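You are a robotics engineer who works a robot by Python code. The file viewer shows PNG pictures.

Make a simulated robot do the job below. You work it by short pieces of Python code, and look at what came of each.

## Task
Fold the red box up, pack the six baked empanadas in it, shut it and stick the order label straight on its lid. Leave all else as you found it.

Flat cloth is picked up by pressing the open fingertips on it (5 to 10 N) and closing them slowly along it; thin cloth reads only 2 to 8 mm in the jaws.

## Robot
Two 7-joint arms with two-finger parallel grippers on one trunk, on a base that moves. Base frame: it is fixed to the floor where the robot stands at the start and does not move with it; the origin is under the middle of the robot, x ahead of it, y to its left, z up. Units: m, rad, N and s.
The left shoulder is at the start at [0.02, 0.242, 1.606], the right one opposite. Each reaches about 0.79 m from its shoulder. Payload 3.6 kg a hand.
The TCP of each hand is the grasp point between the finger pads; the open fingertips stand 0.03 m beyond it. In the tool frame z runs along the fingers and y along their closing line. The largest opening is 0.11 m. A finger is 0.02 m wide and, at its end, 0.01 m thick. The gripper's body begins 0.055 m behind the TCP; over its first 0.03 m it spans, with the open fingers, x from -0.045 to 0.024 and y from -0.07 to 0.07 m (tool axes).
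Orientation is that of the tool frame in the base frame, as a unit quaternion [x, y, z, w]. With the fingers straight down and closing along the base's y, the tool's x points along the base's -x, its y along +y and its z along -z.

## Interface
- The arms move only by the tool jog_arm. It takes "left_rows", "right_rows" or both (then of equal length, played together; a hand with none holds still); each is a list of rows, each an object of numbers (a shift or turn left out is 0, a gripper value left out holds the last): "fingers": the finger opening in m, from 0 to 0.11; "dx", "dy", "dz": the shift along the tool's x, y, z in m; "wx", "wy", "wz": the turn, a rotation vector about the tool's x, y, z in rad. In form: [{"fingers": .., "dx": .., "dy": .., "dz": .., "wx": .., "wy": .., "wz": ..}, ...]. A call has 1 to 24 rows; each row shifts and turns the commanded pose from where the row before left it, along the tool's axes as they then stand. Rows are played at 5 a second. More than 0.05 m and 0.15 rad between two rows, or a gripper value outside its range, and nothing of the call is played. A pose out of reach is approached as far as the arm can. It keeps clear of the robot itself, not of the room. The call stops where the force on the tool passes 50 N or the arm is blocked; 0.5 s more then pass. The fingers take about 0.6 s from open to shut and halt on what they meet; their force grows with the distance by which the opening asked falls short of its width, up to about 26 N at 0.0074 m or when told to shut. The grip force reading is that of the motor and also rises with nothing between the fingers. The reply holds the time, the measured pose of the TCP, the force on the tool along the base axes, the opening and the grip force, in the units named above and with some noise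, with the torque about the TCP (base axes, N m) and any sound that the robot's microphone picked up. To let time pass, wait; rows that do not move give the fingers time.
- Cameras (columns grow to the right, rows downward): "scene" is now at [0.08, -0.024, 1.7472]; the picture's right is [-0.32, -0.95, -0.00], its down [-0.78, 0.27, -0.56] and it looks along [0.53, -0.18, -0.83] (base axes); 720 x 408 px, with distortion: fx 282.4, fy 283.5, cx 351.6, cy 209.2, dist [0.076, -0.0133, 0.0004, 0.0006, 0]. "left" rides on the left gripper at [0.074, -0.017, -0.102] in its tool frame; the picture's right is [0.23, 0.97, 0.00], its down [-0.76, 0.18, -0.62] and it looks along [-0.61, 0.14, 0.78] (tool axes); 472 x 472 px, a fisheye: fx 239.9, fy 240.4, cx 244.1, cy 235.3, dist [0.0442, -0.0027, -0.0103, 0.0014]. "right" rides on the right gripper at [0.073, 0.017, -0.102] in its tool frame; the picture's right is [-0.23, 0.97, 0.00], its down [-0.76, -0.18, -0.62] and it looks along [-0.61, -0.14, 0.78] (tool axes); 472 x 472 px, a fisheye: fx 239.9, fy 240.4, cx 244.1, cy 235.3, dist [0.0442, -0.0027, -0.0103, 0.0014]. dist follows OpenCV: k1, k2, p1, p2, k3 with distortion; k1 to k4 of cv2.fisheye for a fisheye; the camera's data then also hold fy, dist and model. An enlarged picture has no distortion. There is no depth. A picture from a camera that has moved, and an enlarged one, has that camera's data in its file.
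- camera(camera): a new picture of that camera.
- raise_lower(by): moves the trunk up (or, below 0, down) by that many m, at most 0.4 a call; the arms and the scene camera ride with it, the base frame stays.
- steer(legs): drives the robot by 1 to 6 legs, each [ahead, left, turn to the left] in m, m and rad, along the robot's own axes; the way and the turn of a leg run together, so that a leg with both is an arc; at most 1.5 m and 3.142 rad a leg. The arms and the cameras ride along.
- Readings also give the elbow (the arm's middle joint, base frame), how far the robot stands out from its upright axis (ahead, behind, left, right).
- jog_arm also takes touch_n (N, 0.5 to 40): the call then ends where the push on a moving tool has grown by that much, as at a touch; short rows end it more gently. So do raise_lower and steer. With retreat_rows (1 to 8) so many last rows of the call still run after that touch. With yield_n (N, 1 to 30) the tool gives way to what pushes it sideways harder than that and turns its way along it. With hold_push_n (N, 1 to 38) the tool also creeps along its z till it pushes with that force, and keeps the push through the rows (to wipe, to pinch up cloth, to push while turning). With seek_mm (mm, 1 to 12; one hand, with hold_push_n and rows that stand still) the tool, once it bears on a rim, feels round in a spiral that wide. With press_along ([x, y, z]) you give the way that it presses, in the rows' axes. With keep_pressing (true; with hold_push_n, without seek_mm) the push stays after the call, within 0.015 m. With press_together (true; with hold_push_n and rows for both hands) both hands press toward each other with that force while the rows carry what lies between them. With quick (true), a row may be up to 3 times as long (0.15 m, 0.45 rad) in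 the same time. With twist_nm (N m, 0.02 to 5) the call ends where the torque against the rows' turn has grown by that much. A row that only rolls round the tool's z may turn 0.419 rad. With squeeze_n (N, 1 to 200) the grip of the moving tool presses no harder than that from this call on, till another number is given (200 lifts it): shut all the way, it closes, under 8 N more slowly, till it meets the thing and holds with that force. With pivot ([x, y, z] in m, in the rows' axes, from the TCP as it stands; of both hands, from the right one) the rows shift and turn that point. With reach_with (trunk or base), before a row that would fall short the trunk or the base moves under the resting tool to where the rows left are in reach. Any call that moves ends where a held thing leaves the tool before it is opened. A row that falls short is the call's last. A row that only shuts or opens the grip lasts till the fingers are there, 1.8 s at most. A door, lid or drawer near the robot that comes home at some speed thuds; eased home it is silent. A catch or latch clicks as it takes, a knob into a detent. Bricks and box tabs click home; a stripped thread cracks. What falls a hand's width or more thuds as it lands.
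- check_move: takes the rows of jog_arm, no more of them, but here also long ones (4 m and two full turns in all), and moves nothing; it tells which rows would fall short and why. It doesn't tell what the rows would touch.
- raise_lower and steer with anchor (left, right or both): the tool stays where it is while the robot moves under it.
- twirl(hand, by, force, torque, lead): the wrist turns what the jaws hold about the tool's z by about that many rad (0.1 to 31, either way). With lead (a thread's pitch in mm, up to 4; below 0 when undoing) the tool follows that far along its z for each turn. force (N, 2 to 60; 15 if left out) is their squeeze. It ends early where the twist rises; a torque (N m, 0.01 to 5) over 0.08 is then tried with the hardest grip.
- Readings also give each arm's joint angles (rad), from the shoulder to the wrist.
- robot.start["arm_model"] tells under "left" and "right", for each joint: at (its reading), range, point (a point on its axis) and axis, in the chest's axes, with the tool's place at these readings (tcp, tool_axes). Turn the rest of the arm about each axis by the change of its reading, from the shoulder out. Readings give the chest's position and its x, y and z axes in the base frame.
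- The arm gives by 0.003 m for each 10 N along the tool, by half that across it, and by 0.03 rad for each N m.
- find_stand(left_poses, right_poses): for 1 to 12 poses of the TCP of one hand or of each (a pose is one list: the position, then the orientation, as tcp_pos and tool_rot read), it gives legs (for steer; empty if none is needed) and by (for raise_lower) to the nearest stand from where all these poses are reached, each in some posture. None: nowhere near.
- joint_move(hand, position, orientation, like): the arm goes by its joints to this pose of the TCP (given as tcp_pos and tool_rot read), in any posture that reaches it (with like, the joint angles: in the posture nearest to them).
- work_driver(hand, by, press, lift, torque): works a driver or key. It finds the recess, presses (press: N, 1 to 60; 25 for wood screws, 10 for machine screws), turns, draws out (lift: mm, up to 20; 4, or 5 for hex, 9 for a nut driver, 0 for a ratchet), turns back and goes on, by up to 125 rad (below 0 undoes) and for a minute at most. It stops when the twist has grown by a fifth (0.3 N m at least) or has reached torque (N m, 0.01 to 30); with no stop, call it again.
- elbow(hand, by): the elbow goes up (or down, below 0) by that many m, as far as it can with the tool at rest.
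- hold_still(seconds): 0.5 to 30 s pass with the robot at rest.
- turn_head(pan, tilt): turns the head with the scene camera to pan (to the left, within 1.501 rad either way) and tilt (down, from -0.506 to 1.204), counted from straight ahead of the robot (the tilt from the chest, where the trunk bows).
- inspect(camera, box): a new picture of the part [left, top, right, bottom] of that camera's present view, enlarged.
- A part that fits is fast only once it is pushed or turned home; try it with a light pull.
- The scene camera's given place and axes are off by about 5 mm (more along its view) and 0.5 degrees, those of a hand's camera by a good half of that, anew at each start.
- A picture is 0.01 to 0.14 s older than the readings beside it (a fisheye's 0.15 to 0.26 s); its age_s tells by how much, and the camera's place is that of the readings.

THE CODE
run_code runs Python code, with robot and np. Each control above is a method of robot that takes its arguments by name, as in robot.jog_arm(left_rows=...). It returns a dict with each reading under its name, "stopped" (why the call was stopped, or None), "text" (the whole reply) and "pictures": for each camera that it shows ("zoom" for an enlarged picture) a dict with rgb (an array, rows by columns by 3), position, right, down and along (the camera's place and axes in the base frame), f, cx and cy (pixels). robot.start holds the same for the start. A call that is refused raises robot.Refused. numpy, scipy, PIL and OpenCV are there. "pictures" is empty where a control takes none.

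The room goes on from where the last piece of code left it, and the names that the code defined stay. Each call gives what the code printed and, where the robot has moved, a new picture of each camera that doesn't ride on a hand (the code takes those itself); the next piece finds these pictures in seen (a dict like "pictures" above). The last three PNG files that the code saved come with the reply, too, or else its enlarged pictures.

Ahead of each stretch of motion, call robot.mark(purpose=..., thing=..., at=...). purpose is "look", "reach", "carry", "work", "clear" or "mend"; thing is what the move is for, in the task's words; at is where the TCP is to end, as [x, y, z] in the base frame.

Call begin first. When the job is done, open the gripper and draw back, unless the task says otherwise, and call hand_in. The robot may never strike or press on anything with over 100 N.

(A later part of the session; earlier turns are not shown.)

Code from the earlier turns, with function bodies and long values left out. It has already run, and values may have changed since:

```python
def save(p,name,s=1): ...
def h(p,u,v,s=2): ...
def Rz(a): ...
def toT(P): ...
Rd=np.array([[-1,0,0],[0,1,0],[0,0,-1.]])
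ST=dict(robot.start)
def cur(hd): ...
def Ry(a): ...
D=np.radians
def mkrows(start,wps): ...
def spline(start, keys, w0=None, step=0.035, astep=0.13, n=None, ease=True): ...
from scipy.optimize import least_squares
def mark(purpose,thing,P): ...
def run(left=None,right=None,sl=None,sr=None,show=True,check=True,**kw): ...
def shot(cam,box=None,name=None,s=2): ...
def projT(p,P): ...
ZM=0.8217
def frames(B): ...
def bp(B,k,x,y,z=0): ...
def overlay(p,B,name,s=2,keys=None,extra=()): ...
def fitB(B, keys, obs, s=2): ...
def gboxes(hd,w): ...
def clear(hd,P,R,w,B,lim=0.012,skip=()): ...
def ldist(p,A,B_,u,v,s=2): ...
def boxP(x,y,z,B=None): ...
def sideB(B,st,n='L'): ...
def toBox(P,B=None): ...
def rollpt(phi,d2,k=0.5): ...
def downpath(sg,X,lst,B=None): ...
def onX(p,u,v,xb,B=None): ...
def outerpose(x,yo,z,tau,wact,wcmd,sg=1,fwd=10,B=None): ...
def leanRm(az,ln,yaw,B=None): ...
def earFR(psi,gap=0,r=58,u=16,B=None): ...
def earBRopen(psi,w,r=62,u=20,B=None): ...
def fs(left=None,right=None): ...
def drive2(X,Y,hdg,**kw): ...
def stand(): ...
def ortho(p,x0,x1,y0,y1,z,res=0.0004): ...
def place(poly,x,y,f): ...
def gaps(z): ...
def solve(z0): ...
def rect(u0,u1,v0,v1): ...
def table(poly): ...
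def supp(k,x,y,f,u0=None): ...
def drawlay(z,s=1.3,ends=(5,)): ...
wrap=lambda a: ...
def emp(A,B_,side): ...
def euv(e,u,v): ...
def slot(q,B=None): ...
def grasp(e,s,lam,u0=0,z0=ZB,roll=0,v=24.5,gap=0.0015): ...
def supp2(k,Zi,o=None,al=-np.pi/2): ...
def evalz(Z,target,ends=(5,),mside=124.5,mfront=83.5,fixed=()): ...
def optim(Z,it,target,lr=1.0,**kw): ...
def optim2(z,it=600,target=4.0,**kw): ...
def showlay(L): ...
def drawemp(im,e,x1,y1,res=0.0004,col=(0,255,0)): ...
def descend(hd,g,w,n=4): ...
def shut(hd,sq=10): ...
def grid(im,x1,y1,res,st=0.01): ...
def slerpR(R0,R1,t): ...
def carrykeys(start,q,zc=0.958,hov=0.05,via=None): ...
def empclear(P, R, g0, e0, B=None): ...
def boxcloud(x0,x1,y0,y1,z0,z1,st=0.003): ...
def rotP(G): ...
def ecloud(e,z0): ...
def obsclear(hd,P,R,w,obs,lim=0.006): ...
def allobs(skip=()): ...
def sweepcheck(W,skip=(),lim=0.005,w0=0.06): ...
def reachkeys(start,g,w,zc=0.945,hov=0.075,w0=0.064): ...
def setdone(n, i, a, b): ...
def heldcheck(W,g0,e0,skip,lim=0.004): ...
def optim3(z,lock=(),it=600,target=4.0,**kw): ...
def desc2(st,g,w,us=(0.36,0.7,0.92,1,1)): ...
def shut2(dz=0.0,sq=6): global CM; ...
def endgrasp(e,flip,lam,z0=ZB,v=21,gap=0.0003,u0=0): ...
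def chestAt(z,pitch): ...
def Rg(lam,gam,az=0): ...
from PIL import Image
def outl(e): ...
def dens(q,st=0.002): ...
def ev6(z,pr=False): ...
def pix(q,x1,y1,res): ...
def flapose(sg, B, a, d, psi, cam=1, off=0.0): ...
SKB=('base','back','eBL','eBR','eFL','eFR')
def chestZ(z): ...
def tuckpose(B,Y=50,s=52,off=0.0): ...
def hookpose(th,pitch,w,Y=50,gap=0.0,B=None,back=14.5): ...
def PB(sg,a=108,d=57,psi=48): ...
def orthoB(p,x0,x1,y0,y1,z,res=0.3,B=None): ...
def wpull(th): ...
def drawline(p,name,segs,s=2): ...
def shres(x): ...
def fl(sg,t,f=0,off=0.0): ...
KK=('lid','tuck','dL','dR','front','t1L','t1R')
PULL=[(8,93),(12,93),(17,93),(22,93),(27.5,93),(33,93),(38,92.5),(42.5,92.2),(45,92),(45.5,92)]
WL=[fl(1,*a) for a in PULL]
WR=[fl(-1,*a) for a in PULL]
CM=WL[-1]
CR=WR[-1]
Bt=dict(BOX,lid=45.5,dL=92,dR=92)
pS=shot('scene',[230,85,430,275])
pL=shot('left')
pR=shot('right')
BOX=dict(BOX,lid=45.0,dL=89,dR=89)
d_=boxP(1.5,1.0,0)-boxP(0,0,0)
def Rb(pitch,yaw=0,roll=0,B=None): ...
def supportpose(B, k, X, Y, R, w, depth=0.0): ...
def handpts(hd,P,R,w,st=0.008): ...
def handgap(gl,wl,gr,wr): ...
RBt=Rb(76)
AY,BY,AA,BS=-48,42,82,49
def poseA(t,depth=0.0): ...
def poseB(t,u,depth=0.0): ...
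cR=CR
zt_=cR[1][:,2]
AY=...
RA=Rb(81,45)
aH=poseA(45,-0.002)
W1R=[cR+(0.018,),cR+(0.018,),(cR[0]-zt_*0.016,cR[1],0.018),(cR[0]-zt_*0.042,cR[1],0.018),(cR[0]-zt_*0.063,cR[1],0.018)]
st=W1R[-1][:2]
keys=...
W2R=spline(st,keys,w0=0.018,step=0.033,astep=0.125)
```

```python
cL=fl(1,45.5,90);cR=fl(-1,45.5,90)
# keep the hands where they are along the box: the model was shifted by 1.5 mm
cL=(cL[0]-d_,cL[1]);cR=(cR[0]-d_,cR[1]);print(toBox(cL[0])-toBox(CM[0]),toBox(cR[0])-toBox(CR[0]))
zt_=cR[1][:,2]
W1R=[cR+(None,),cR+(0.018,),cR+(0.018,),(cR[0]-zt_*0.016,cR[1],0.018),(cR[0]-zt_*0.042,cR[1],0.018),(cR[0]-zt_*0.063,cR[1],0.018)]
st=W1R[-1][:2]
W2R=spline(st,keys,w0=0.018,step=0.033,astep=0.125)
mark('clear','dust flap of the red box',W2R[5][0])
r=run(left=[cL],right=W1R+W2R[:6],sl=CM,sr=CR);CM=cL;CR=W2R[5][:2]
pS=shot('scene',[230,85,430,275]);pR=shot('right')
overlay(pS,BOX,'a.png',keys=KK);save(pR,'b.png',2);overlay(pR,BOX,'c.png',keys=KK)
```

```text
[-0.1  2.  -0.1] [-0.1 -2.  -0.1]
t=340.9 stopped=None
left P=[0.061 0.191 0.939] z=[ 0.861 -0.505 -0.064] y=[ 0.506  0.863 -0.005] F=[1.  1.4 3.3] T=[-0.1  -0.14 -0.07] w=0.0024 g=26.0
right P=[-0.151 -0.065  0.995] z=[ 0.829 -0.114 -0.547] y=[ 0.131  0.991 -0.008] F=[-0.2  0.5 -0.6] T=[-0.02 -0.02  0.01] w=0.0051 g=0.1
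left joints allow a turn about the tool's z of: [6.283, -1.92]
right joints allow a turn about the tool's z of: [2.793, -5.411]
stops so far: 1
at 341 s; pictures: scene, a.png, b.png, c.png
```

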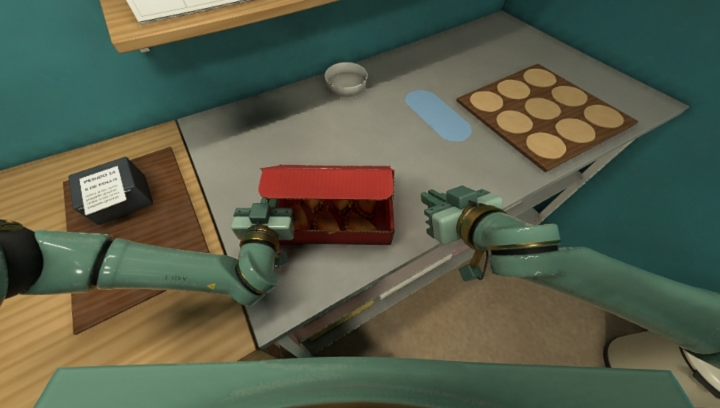

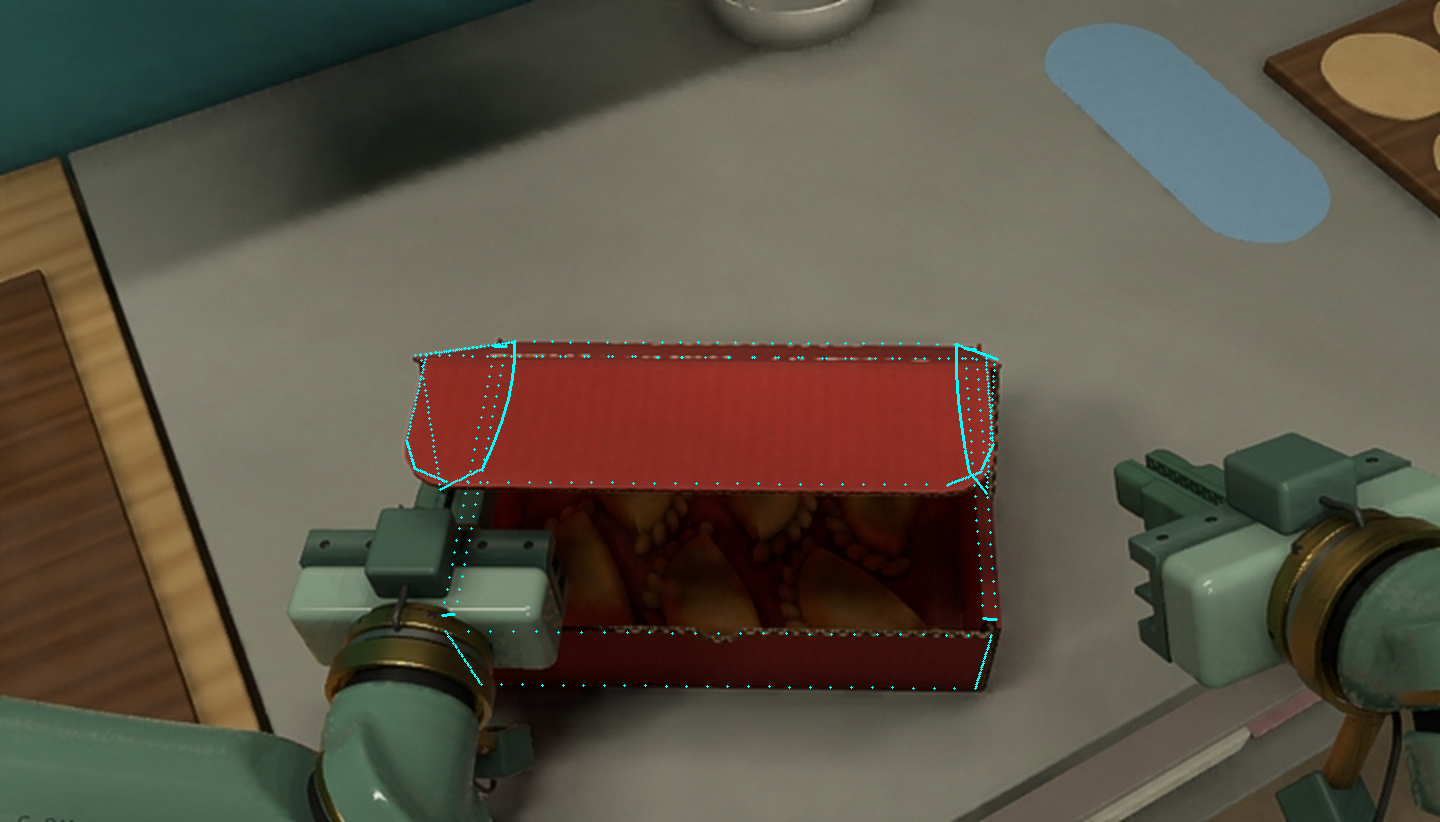

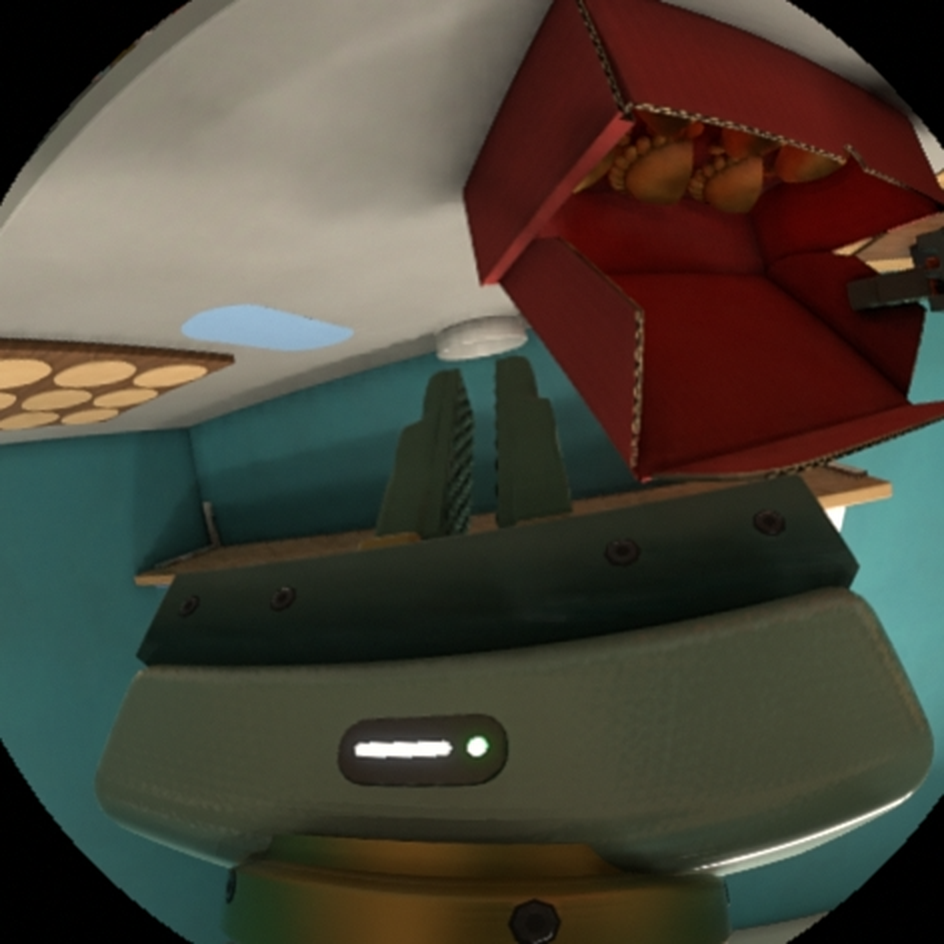

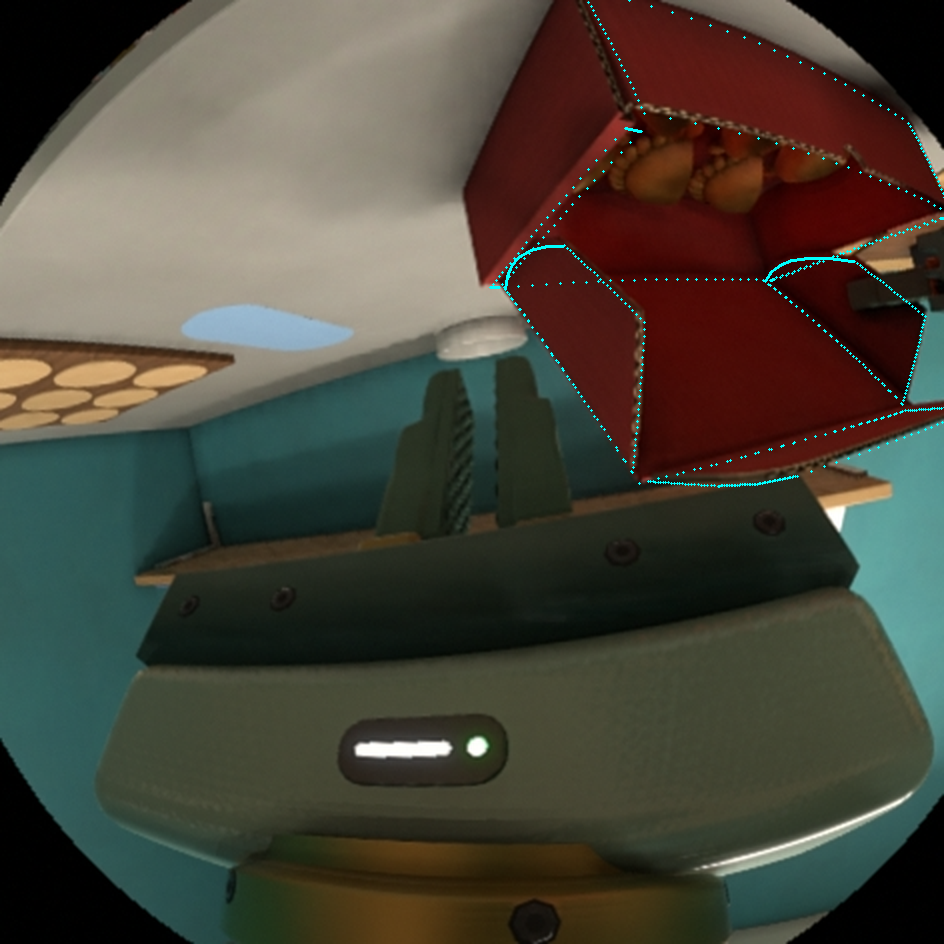

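```python
pRz=shot('right',[350,70,470,190]);im=(255*(pRz['rgb']/255.)**0.6).astype(np.uint8);Image.fromarray(im).resize((im.shape[1]*2,im.shape[0]*2),Image.LANCZOS).save('a.png')
obs=[(pS,'lid',341,126.7,-1.5,414,357),(pS,'lid',341,-126.7,-1.5,1001,364),(pS,'sR',-92.5,-211.3,-1.5,1000,625),(pS,'sR',-92.5,-138,-1.5,986,690),(pS,'sL',92.5,211.3,-1.5,499,340),(pS,'sR',92.5,-211.3,-1.5,980,345),
(pR,'sR',92.5,-211.3,-1.5,480,286),(pR,'sR',92.5,-138,-1.5,464,191),(pR,'sR',-92.5,-211.3,-1.5,620,113),(pR,'dR',312.5,-190,0,638,312),(pR,'lid',341,-126.7,0,640,479),(pS,'tuck',407.5,-102,0,945,493),(pS,'tuck',407.5,0,0,700,492)]
B1=fitB(BOX,['x','y','yaw','lid','tuck'],obs[:-2]);print(toBox([B1['x'],B1['y'],ZM]),np.degrees(B1['yaw']-BOX['yaw']))
```

```text
{'x': 0.0229, 'y': 0.0678, 'yaw': -0.5311, 'lid': 46.1865, 'tuck': 47.1404} res [ 2.8  0.9 -0.2 -0.   1.6  1.3  0.2  0.9 -0.9 -0.3  0.8 -0.8  1.4  2.  -0.2  1.7  2.   3.2  1.6  0.9 -0.9 -0.1]
[ 0.3 -1.9  0. ] -0.23023661005777532
at 341 s; pictures: a.png
```

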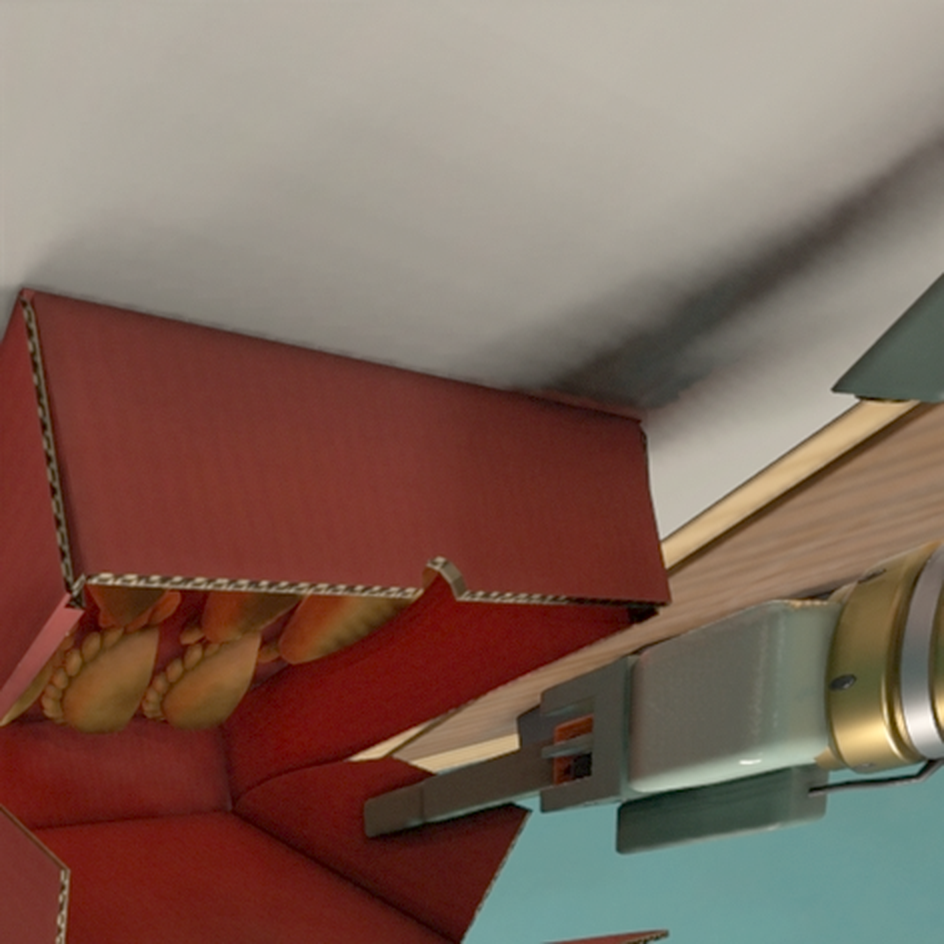

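```python
BOX=dict(B1,lid=45.8,tuck=47.5);RA=Rb(81,45);RBt=Rb(76)
aH=poseA(45.8,-0.0015)
keys=[(boxP(-25,-198,212),Rb(57,36),0.0),(boxP(32,-118,207),Rb(78,44),0.0),(aH[0]+[0,0,0.018],RA,0.0),(aH[0],RA,0.0)]
WRr=spline(CR,keys,w0=0.005,step=0.033,astep=0.125);print(len(WRr))
zl=CM[1][:,2]
W1L=[CM+(0.018,),CM+(0.018,),(CM[0]-zl*0.016,CM[1],0.018),(CM[0]-zl*0.042,CM[1],0.018),(CM[0]-zl*0.063,CM[1],0.018)]
bH=poseB(50,47.5,-0.027)
W2L=spline(W1L[-1][:2],[(boxP(-117,136,141),Rb(18,-6),0.02),(boxP(-136,130,196),Rb(45,-8),0.026),(boxP(-125,85,245),Rb(69,-3),0.034),(bH[0],RBt,0.036)],w0=0.018,step=0.033,astep=0.125);print(len(W2L),toBox(bH[0]))
for w_ in WRr[-6:]: print(toBox(w_[0]),clear('right',w_[0],w_[1],w_[2],BOX,0.02,skip=('base',))[:2])
for w_ in W1L[2:]+W2L: print(toBox(w_[0]),clear('left',w_[0],w_[1],w_[2],BOX,0.02,skip=('base',))[:2],handgap(w_,w_[2],aH,0))
L=[CM]*3+W1L[-1:]+W2L+[poseB(60,47.5),poseB(64,80),poseB(73,99)]
Rr=[WRr[3],WRr[7]]+[aH]*(2+len(W2L))+[poseA(60),poseA(64),poseA(73)]
print(robot.check_move(left_rows=mkrows(CM,L),right_rows=mkrows(CR,Rr))['text'])
```

```text
11
13 [-89.9  42.  245.2]
[   5.  -164.3  210.7] []
[  23.  -135.2  208.6] [(16.3, 'tipp', 'dR'), (16.3, 'tipp', 'lid')]
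[  36.5 -106.6  205.3] []
[ 45.7 -70.8 194.7] []
[ 48.1 -58.4 179.9] [(12.2, 'tipp', 'lid'), (17.2, 'tipm', 'lid')]
[ 48.1 -58.4 164.7] [(2.1, 'tipp', 'lid'), (6.7, 'tipm', 'lid')]
[-47.3 127.4 119.1] [(7.1, 'finp', 'dL'), (7.2, 'tipp', 'dL')] []
[-73.2 127.3 120.9] [(7.1, 'tipp', 'dL'), (7.8, 'tipm', 'dL')] []
[-94.2 127.2 122.3] [(10.4, 'tipp', 'dL'), (11.0, 'tipm', 'dL')] []
[-101.2  130.7  126.3] [(14.0, 'tipm', 'dL'), (16.0, 'tipp', 'dL')] []
[-111.6  135.2  134.4] [] []
[-118.7  135.7  144. ] [] []
[-124.1  134.5  156.3] [] []
[-128.8  133.2  170.4] [] []
[-133.1  131.5  185. ] [] []
[-136.7  129.4  199. ] [(18.0, 'tipm', 'tuck')] []
[-137.6  121.7  215.6] [(13.9, 'tipm', 'tuck')] []
[-135.   108.5  232.3] [(18.6, 'tipm', 'tuck')] []
[-129.1   92.7  243.4] [] []
[-118.3   75.3  245.1] [(19.5, 'tipp', 'tuck')] []
[-100.8   54.3  245.2] [(14.8, 'tipp', 'tuck'), (14.9, 'tipm', 'tuck')] []
[-89.9  42.  245.2] [(14.2, 'tipm', 'tuck'), (14.2, 'tipp', 'tuck')] [(45.2, 'body', 'R')]
left hand would fall short: row 11, 12, 13 (row 11: joint 4 at its end (1 is at the shoulder); short by 0.015 m and 0.105 rad; another posture of the arm reaches the last pose; with reach_with the robot looks for a place from which the rows are in reach)
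at 341 s; pictures: scene
```

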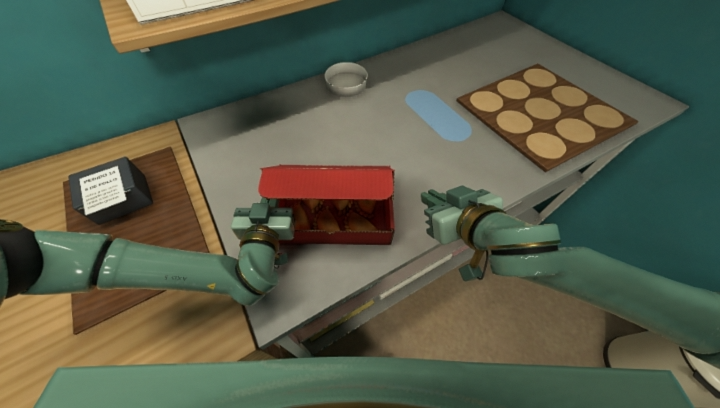

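```python
W2L=spline(W1L[-1][:2],[(boxP(-101,148,133),Rb(12,-3),0.018),(boxP(-85,180,175),Rb(36,-3),0.02),(boxP(-78,162,232),Rb(62,0),0.026),(boxP(-85,100,247),Rb(74,0),0.034),(bH[0],RBt,0.036)],w0=0.018,step=0.033,astep=0.125);print(len(W2L),toBox(bH[0]))
for w_ in W2L: print(toBox(w_[0]),clear('left',w_[0],w_[1],w_[2],BOX,0.02,skip=('base',))[:2],handgap(w_,w_[2],aH,0))
L=[CM]*3+W1L[-1:]+W2L+[poseB(60,47.5),poseB(64,80),poseB(73,99)]
Rr=[WRr[3],WRr[7]]+[aH]*(2+len(W2L))+[poseA(60),poseA(64),poseA(73)]
print(robot.check_move(left_rows=mkrows(CM,L),right_rows=mkrows(CR,Rr))['text'])
```

```text
14 [-89.9  42.  245.2]
[-98.5 138.  126.9] [(9.4, 'tipm', 'dL'), (19.8, 'tipp', 'dL')] []
[-100.8  151.1  135.8] [(12.4, 'tipm', 'dL')] []
[-96.5 162.7 146.4] [(16.9, 'tipm', 'dL')] []
[-90.  173.3 158.2] [] []
[-85.4 179.5 170.8] [] []
[-84.7 179.4 184.4] [] []
[-83.5 176.4 200.3] [] []
[-81.5 171.3 216.1] [] []
[-78.8 164.3 229.1] [(18.0, 'tipm', 'tuck')] []
[-78.5 147.6 238.9] [(7.5, 'tipm', 'tuck')] []
[-83.4 112.9 246.2] [(14.8, 'tipm', 'tuck'), (17.0, 'tipp', 'tuck')] []
[-86.7  81.7 246.9] [(15.8, 'tipm', 'tuck'), (15.8, 'tipp', 'tuck')] []
[-88.8  55.8 246.2] [(15.2, 'tipm', 'tuck'), (15.2, 'tipp', 'tuck')] [(50.4, 'body', 'R')]
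[-89.9  42.  245.2] [(14.2, 'tipm', 'tuck'), (14.2, 'tipp', 'tuck')] [(45.2, 'body', 'R')]
every row is in reach
at 341 s; pictures: scene
```

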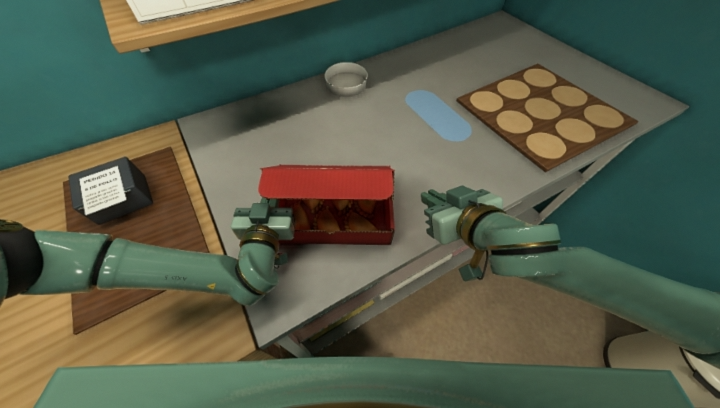

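```python
bH=(bH[0]+[0,0,0.005],bH[1])
W2L=spline(W1L[-1][:2],[(boxP(-101,148,133),Rb(12,-3),0.018),(boxP(-85,180,175),Rb(36,-3),0.02),(boxP(-78,168,240),Rb(62,0),0.026),(boxP(-85,104,256),Rb(74,0),0.034),(bH[0],RBt,0.036)],w0=0.018,step=0.033,astep=0.125)
aH=poseA(45.8,-0.0005);WRr[-1]=aH+(0.0,)
mark('reach','lid of the red box',aH[0])
r=run(right=WRr,sr=CR);CR=aH
if not r['stopped']:
    mark('reach','tuck flap of the red box',bH[0])
    r=run(left=W1L+W2L,sl=CM);CM=bH
print(toBox(cur('left')[0]),toBox(CM[0]),toBox(cur('right')[0]),toBox(CR[0]))
print(ST['left_joint angles'],toT(ST['left_elbow']),ST['right_joint angles'],toT(ST['right_elbow']))
pS=shot('scene',[230,85,430,275]);pL=shot('left');pR=shot('right')
overlay(pS,BOX,'a.png',keys=KK);overlay(pL,BOX,'b.png',keys=KK);overlay(pR,BOX,'c.png',keys=KK)
```

```text
t=343.7 stopped=None
left P=[0.061 0.191 0.939] z=[ 0.862 -0.502 -0.067] y=[ 0.503  0.864 -0.006] F=[-0.   0.9  1.9] T=[-0.07 -0.16 -0.04] w=0.0024 g=26.2
right P=[ 0.034 -0.006  0.986] z=[ 0.153  0.04  -0.987] y=[-0.248  0.969  0.001] F=[ 0.4  0.8 -0.9] T=[-0.01  0.01 -0.02] w=0.0000 g=18.8
right joints allow a turn about the tool's z of: [2.269, -3.665]
stops so far: 1
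t=348.1 stopped=None
left P=[-0.034  0.148  1.071] z=[ 0.209 -0.126 -0.97 ] y=[ 0.506  0.863 -0.003] F=[ 0.4 -1.6  0.6] T=[-0.01 -0.01  0.  ] w=0.0355 g=0.0
right P=[ 0.034 -0.006  0.986] z=[ 0.154  0.041 -0.987] y=[-0.248  0.969  0.001] F=[1.6 1.  1. ] T=[-0.02 -0.1  -0.02] w=0.0000 g=19.3
left joints allow a turn about the tool's z of: [5.236, -1.047]
stops so far: 1
[-89.7  40.5 249.8] [-89.9  42.  250.2] [ 47.4 -58.2 164.3] [ 47.4 -58.4 164. ]
[1.824, 0.522, -1.878, 2.091, 1.803, -1.548, 2.053] [0.031 0.433 1.327] [1.225, 0.101, -1.241, 1.131, 1.602, -1.778, 0.73] [-0.269 -0.109  1.171]
at 348 s; pictures: scene, a.png, b.png, c.png
```

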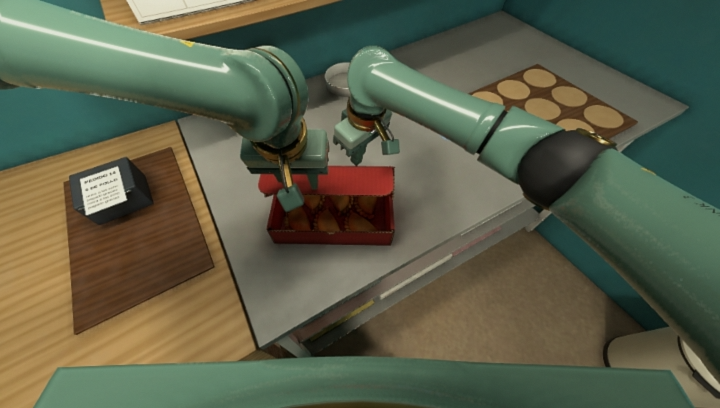

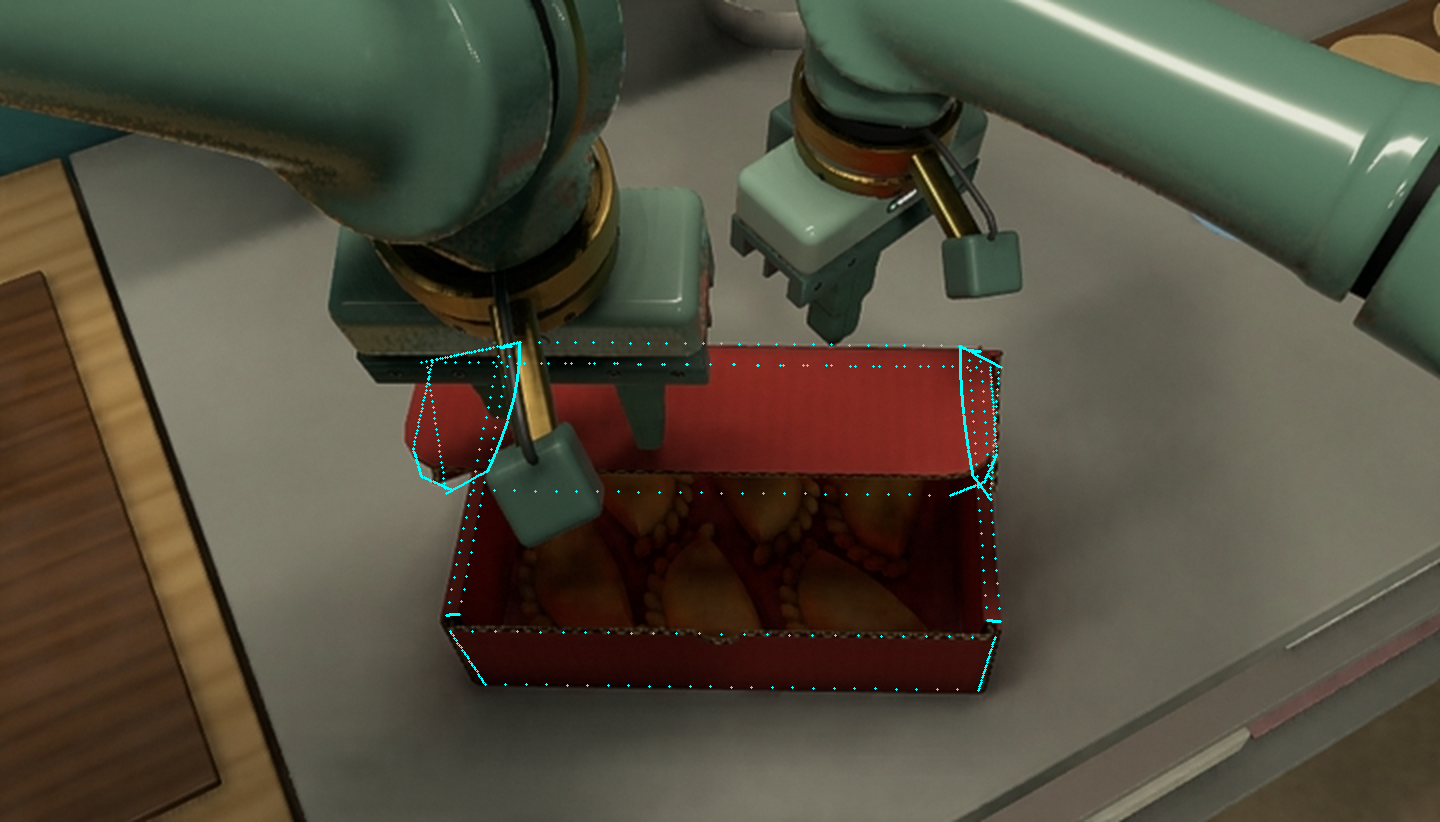

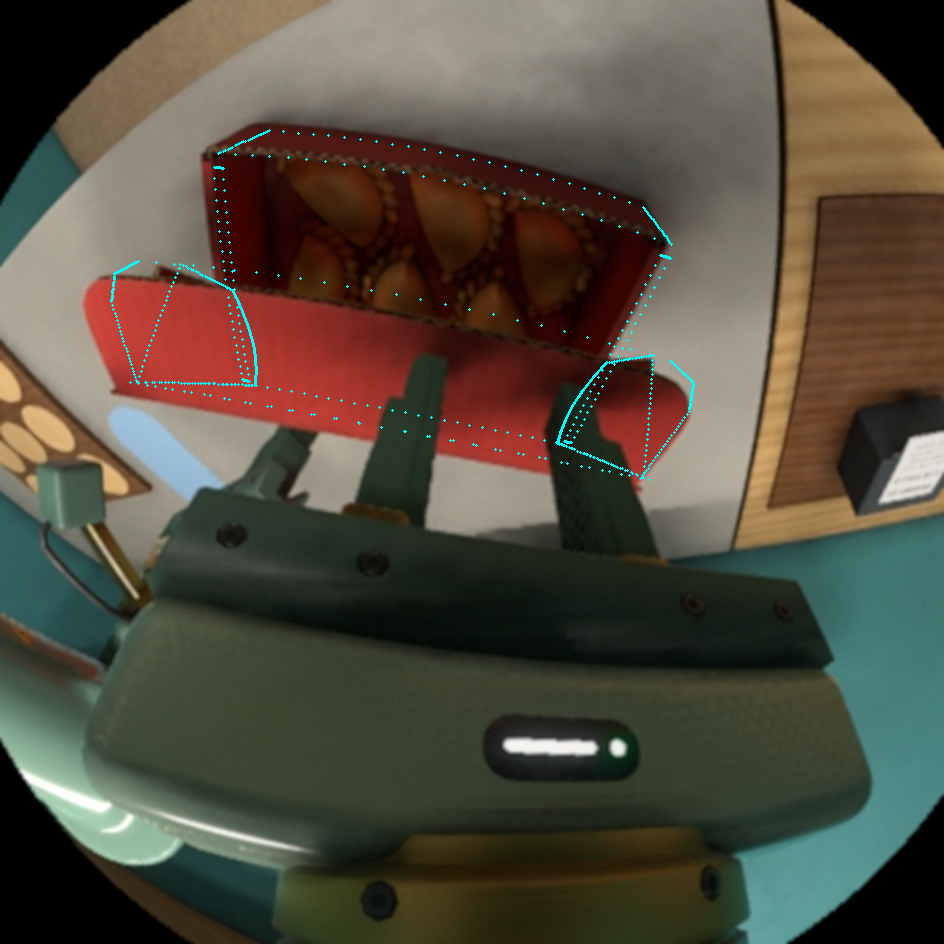

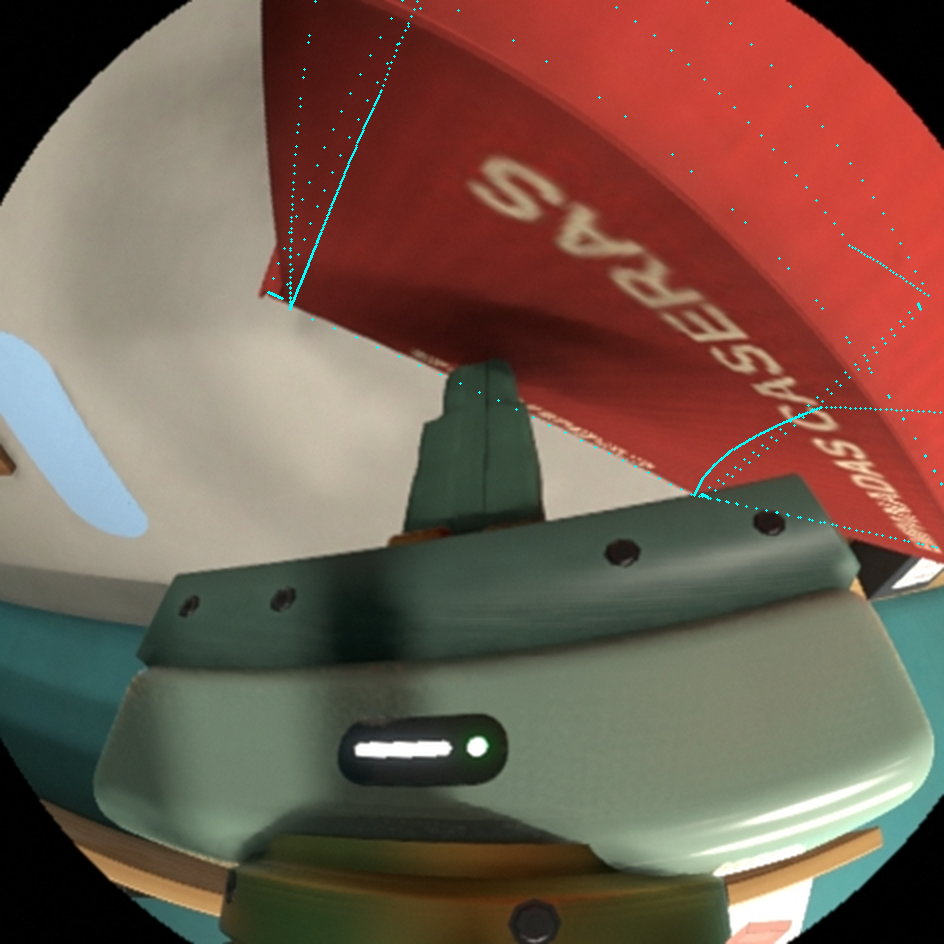

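```python
pSz=shot('scene',[255,155,405,255],'a.png')
pLz=shot('left',[30,50,350,260],'b.png')
```

```text
at 348 s; pictures: a.png, b.png
```

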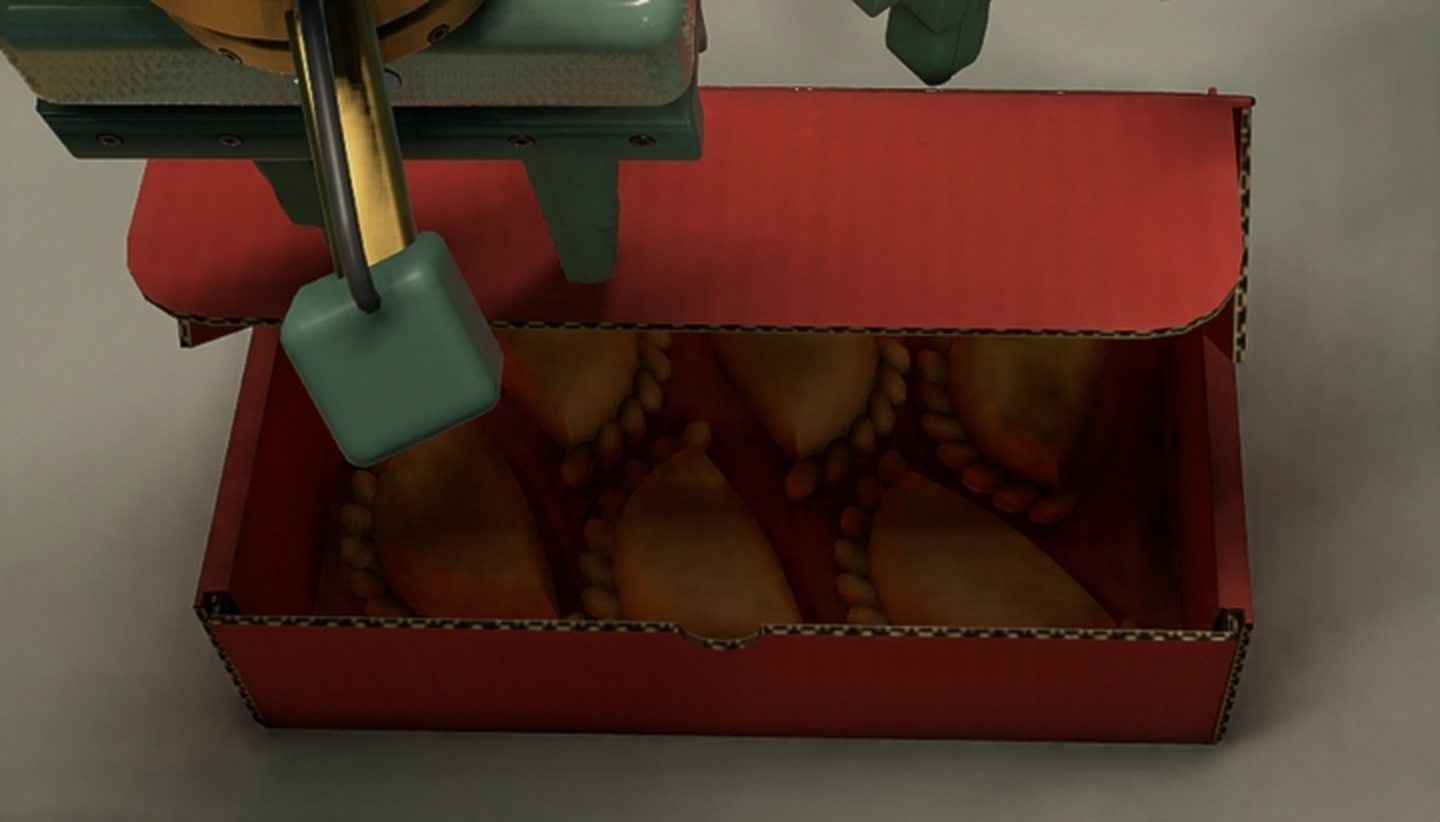

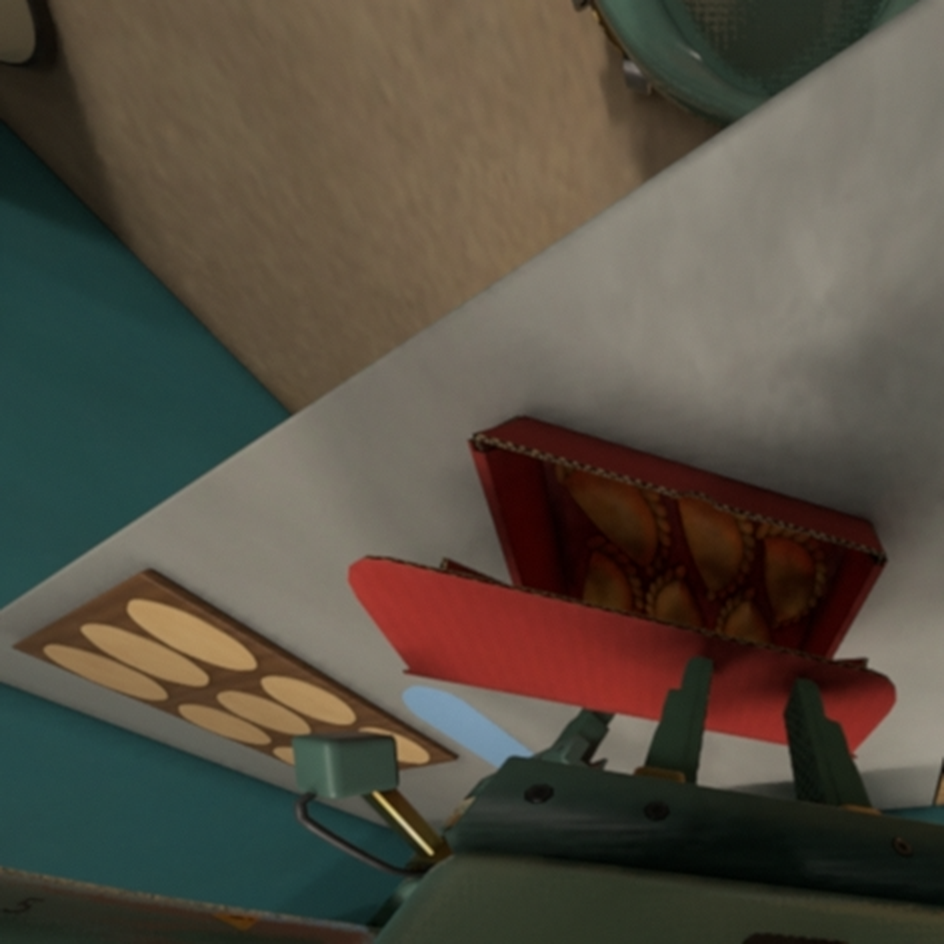

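```python
def fit2(B,keys,pts,lines,s=2):
    def f(x):
        b=dict(B,**dict(zip(keys,x)));o=[(projT(q[0],bp(b,*q[1:5]))[0]-np.array(h(q[0],q[5],q[6],s)[1:]))*np.linalg.norm(bp(b,*q[1:5])-toT(q[0]['position']))/q[0]['f']*1000 for q in pts]
        o+=[[ldist(p,bp(b,k,*A),bp(b,k,*A2),u,v,s)] for p,k,A,A2,u,v in lines]
        return np.concatenate(o+[1e-3*(x-np.array([B[k] for k in keys]))])
    sol=least_squares(f,np.array([B[k] for k in keys],float),x_scale=[0.002 if k in('x','y','z','yaw') else 1 for k in keys])
    print({k:round(float(v),4) for k,v in zip(keys,sol.x)},'res mm',np.round(sol.fun[:-len(keys)],1));return dict(B,**dict(zip(keys,map(float,sol.x))))
TE=('tuck',(407.5,-100,0),(407.5,100,0));FE=('front',(-163.3,-100,0),(-163.3,100,0))
ptsS=[(pSz,'sL',-92.5,211.3,-1.5,194,608),(pSz,'sR',-92.5,-211.3,-1.5,1253,623),(pSz,'dL',312.5,190,0,185,346),(pSz,'dR',312.5,-190,0,1240,361),(pSz,'lid',341,-126.7,-1.5,1255,98)]
linS=[(pSz,)+TE+(230,321),(pSz,)+TE+(1150,334),(pSz,)+FE+(260,620),(pSz,)+FE+(1190,634)]
ptsL=[(pLz,'sR',-92.5,-211.3,-1.5,469,439),(pLz,'sL',-92.5,211.3,-1.5,887,560),(pLz,'dR',312.5,-190,0,446,560),(pLz,'dL',312.5,190,0,866,661),(pLz,'lid',341,-126.7,-1.5,404,670)]
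linL=[(pLz,)+TE+(380,558),(pLz,)+TE+(820,662),(pLz,)+FE+(520,447),(pLz,)+FE+(850,546)]
ks=['x','y','yaw','lid','tuck','front']
BS_=fit2(BOX,ks[:-1],ptsS,linS);BL_=fit2(BOX,ks[:-1],ptsL,linL);B1=fit2(BOX,ks,ptsS+ptsL,linS+linL)
for b in (BS_,BL_,B1): print(toBox([b['x'],b['y'],ZM]))
a=cur('right');print(clear('right',a[0],a[1],0,B1,0.01)[:2])
```

```text
{'x': 0.0228, 'y': 0.0683, 'yaw': -0.5352, 'lid': 43.9027, 'tuck': 46.2118} res mm [-0.  -0.2  0.   0.1  3.6 -0.2 -2.6 -0.4 -1.1 -0.3 -0.1  0.1 -0.9 -1. ]
{'x': 0.0157, 'y': 0.0635, 'yaw': -0.5409, 'lid': 43.0301, 'tuck': 46.6777} res mm [-1.4 -1.7 -0.3  0.5  3.4 -0.4 -4.9 -1.3  1.8  2.  -0.1  0.1 -1.3 -1.9]
{'x': 0.0163, 'y': 0.0662, 'yaw': -0.5433, 'lid': 42.6759, 'tuck': 47.5563, 'front': 88.3877} res mm [ 3.8  3.   4.8  5.2  7.2 -0.3  2.8  1.2  4.4  0.1  2.7 -2.7  3.2  0.7  6.5  0.2 -1.9 -0.1  5.1  3.1  0.6 -0.5 -0.5 -2.3 -0.4  0.3  1.4  1.2]
[-0.3  0.4  0. ]
[-4.  -7.3  0. ]
[-4.9 -4.7  0. ]
[(1.2, 'tipp', 'lid'), (6.3, 'body', 'lid')]
at 348 s; pictures: none, as the robot has not moved
```

```python
BOX=dict(BS_,tuck=46.5,lid=43.5,dL=87,dR=87);d_=boxP(-2,-2,0)-boxP(0,0,0);BOX['x']+=d_[0];BOX['y']+=d_[1];BOX['yaw']=-0.537
RA=CR[1];RBt=Rb(76)
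# keep the right fingertip on the spot of the lid where it is now
F_=frames(BOX)['lid'];Cc=np.array([[x,y,0.03] for x in (-0.01,0.01) for y in (-0.01,0.01)])@CR[1].T+CR[0];loc=(np.linalg.inv(F_)@np.c_[Cc,np.ones(4)].T).T[:,:3]*1000
i=np.argmax(loc[:,2]);print(loc[i]);AA,AY=loc[i,0]-163.3,loc[i,1];g0=-1.5-loc[i,2]
print('gap',g0)
TH=[46,50.5,55,58.5,61,62,63,64,64.5,65,65.5,65.5];TU=[46.5]*4+[50,58,68,78,87,95,100,100]
DA=[0,0.5,1,1,1,1.5,2,2.5,3,3,3,3]
WA_=[poseA(t,d/1000) for t,d in zip(TH,DA)]
b4=poseB(58.5,46.5,-0.004)
WB_=[(CM[0]+(b4[0]-CM[0])*u,slerpR(CM[1],RBt,u)) for u in (0.14,0.42,0.73)]+[b4]+[poseB(t,u) for t,u in zip(TH[4:],TU[4:])]
for t,u,a,b in zip(TH,TU,WA_,WB_): print(t,u,toBox(a[0]),toBox(b[0]),clear('left',b[0],b[1],0.036,dict(BOX,lid=t,tuck=u),0.03)[:1])
mark('work','tuck flap of the red box',WB_[-1][0])
r=run(left=WB_,right=WA_,sl=CM,sr=CR);CM=WB_[-1];CR=WA_[-1]
print(toBox(cur('left')[0]),toBox(CM[0]),toBox(cur('right')[0]),toBox(CR[0]))
Bt=dict(BOX,lid=65.5,tuck=100)
pS=shot('scene',[255,155,405,255]);pL=shot('left');pR=shot('right')
overlay(pS,Bt,'a.png',keys=KK);overlay(pL,Bt,'b.png',keys=KK);overlay(pR,Bt,'c.png',keys=KK)
```

```text
[243.553 -53.135  -0.664]
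gap -0.8358937735015157
46 46.5 [ 48.1 -56.5 162.2] [-91.3  43.  242.1] [(10.8, 'tipm', 'tuck')]
50.5 46.5 [ 43.3 -56.5 157.3] [-98.3  42.6 225.9] [(9.4, 'tipm', 'tuck')]
55 46.5 [ 39.  -56.5 152. ] [-106.    42.3  208.1] [(6.8, 'tipm', 'tuck')]
58.5 46.5 [ 36.2 -56.5 148. ] [-112.7   42.   192.5] [(3.9, 'tipm', 'tuck')]
61 50 [ 34.4 -56.5 145. ] [-124.3   42.   174.6] [(0.3, 'tipm', 'tuck')]
62 58 [ 33.4 -56.5 143.4] [-122.9   42.   164.8] [(0.3, 'tipm', 'tuck')]
63 68 [ 32.5 -56.5 141.7] [-119.4   42.   154.1] [(0.3, 'tipm', 'tuck')]
64 78 [ 31.6 -56.5 140. ] [-114.4   42.   144.6] [(0.3, 'tipm', 'tuck')]
64.5 87 [ 31.1 -56.5 139. ] [-108.6   42.   138.4] [(0.3, 'tipm', 'tuck')]
65 95 [ 30.8 -56.5 138.3] [-102.8   42.   133.6] [(0.3, 'tipm', 'tuck')]
65.5 100 [ 30.5 -56.5 137.7] [-99.1  42.  130.6] [(0.3, 'tipm', 'tuck')]
65.5 100 [ 30.5 -56.5 137.7] [-99.1  42.  130.6] [(0.3, 'tipm', 'tuck')]
t=350.7 stopped=None
left P=[-0.046  0.153  0.953] z=[ 0.202 -0.129 -0.971] y=[ 0.514  0.858 -0.007] F=[-3.3  1.6  1.7] T=[ 0.02  0.09 -0.09] w=0.0355 g=0.1
right P=[0.018 0.004 0.961] z=[ 0.155  0.039 -0.987] y=[-0.248  0.969 -0.001] F=[ 2.1 -1.4  1. ] T=[-0.06 -0.03  0.01] w=0.0000 g=18.3
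left joints allow a turn about the tool's z of: [5.061, -0.873]
right joints allow a turn about the tool's z of: [2.094, -3.665]
stops so far: 1
[-100.1   39.7  131.1] [-99.1  42.  130.6] [ 30.5 -55.3 138.9] [ 30.5 -56.5 137.7]
at 351 s; pictures: scene, a.png, b.png, c.png
```

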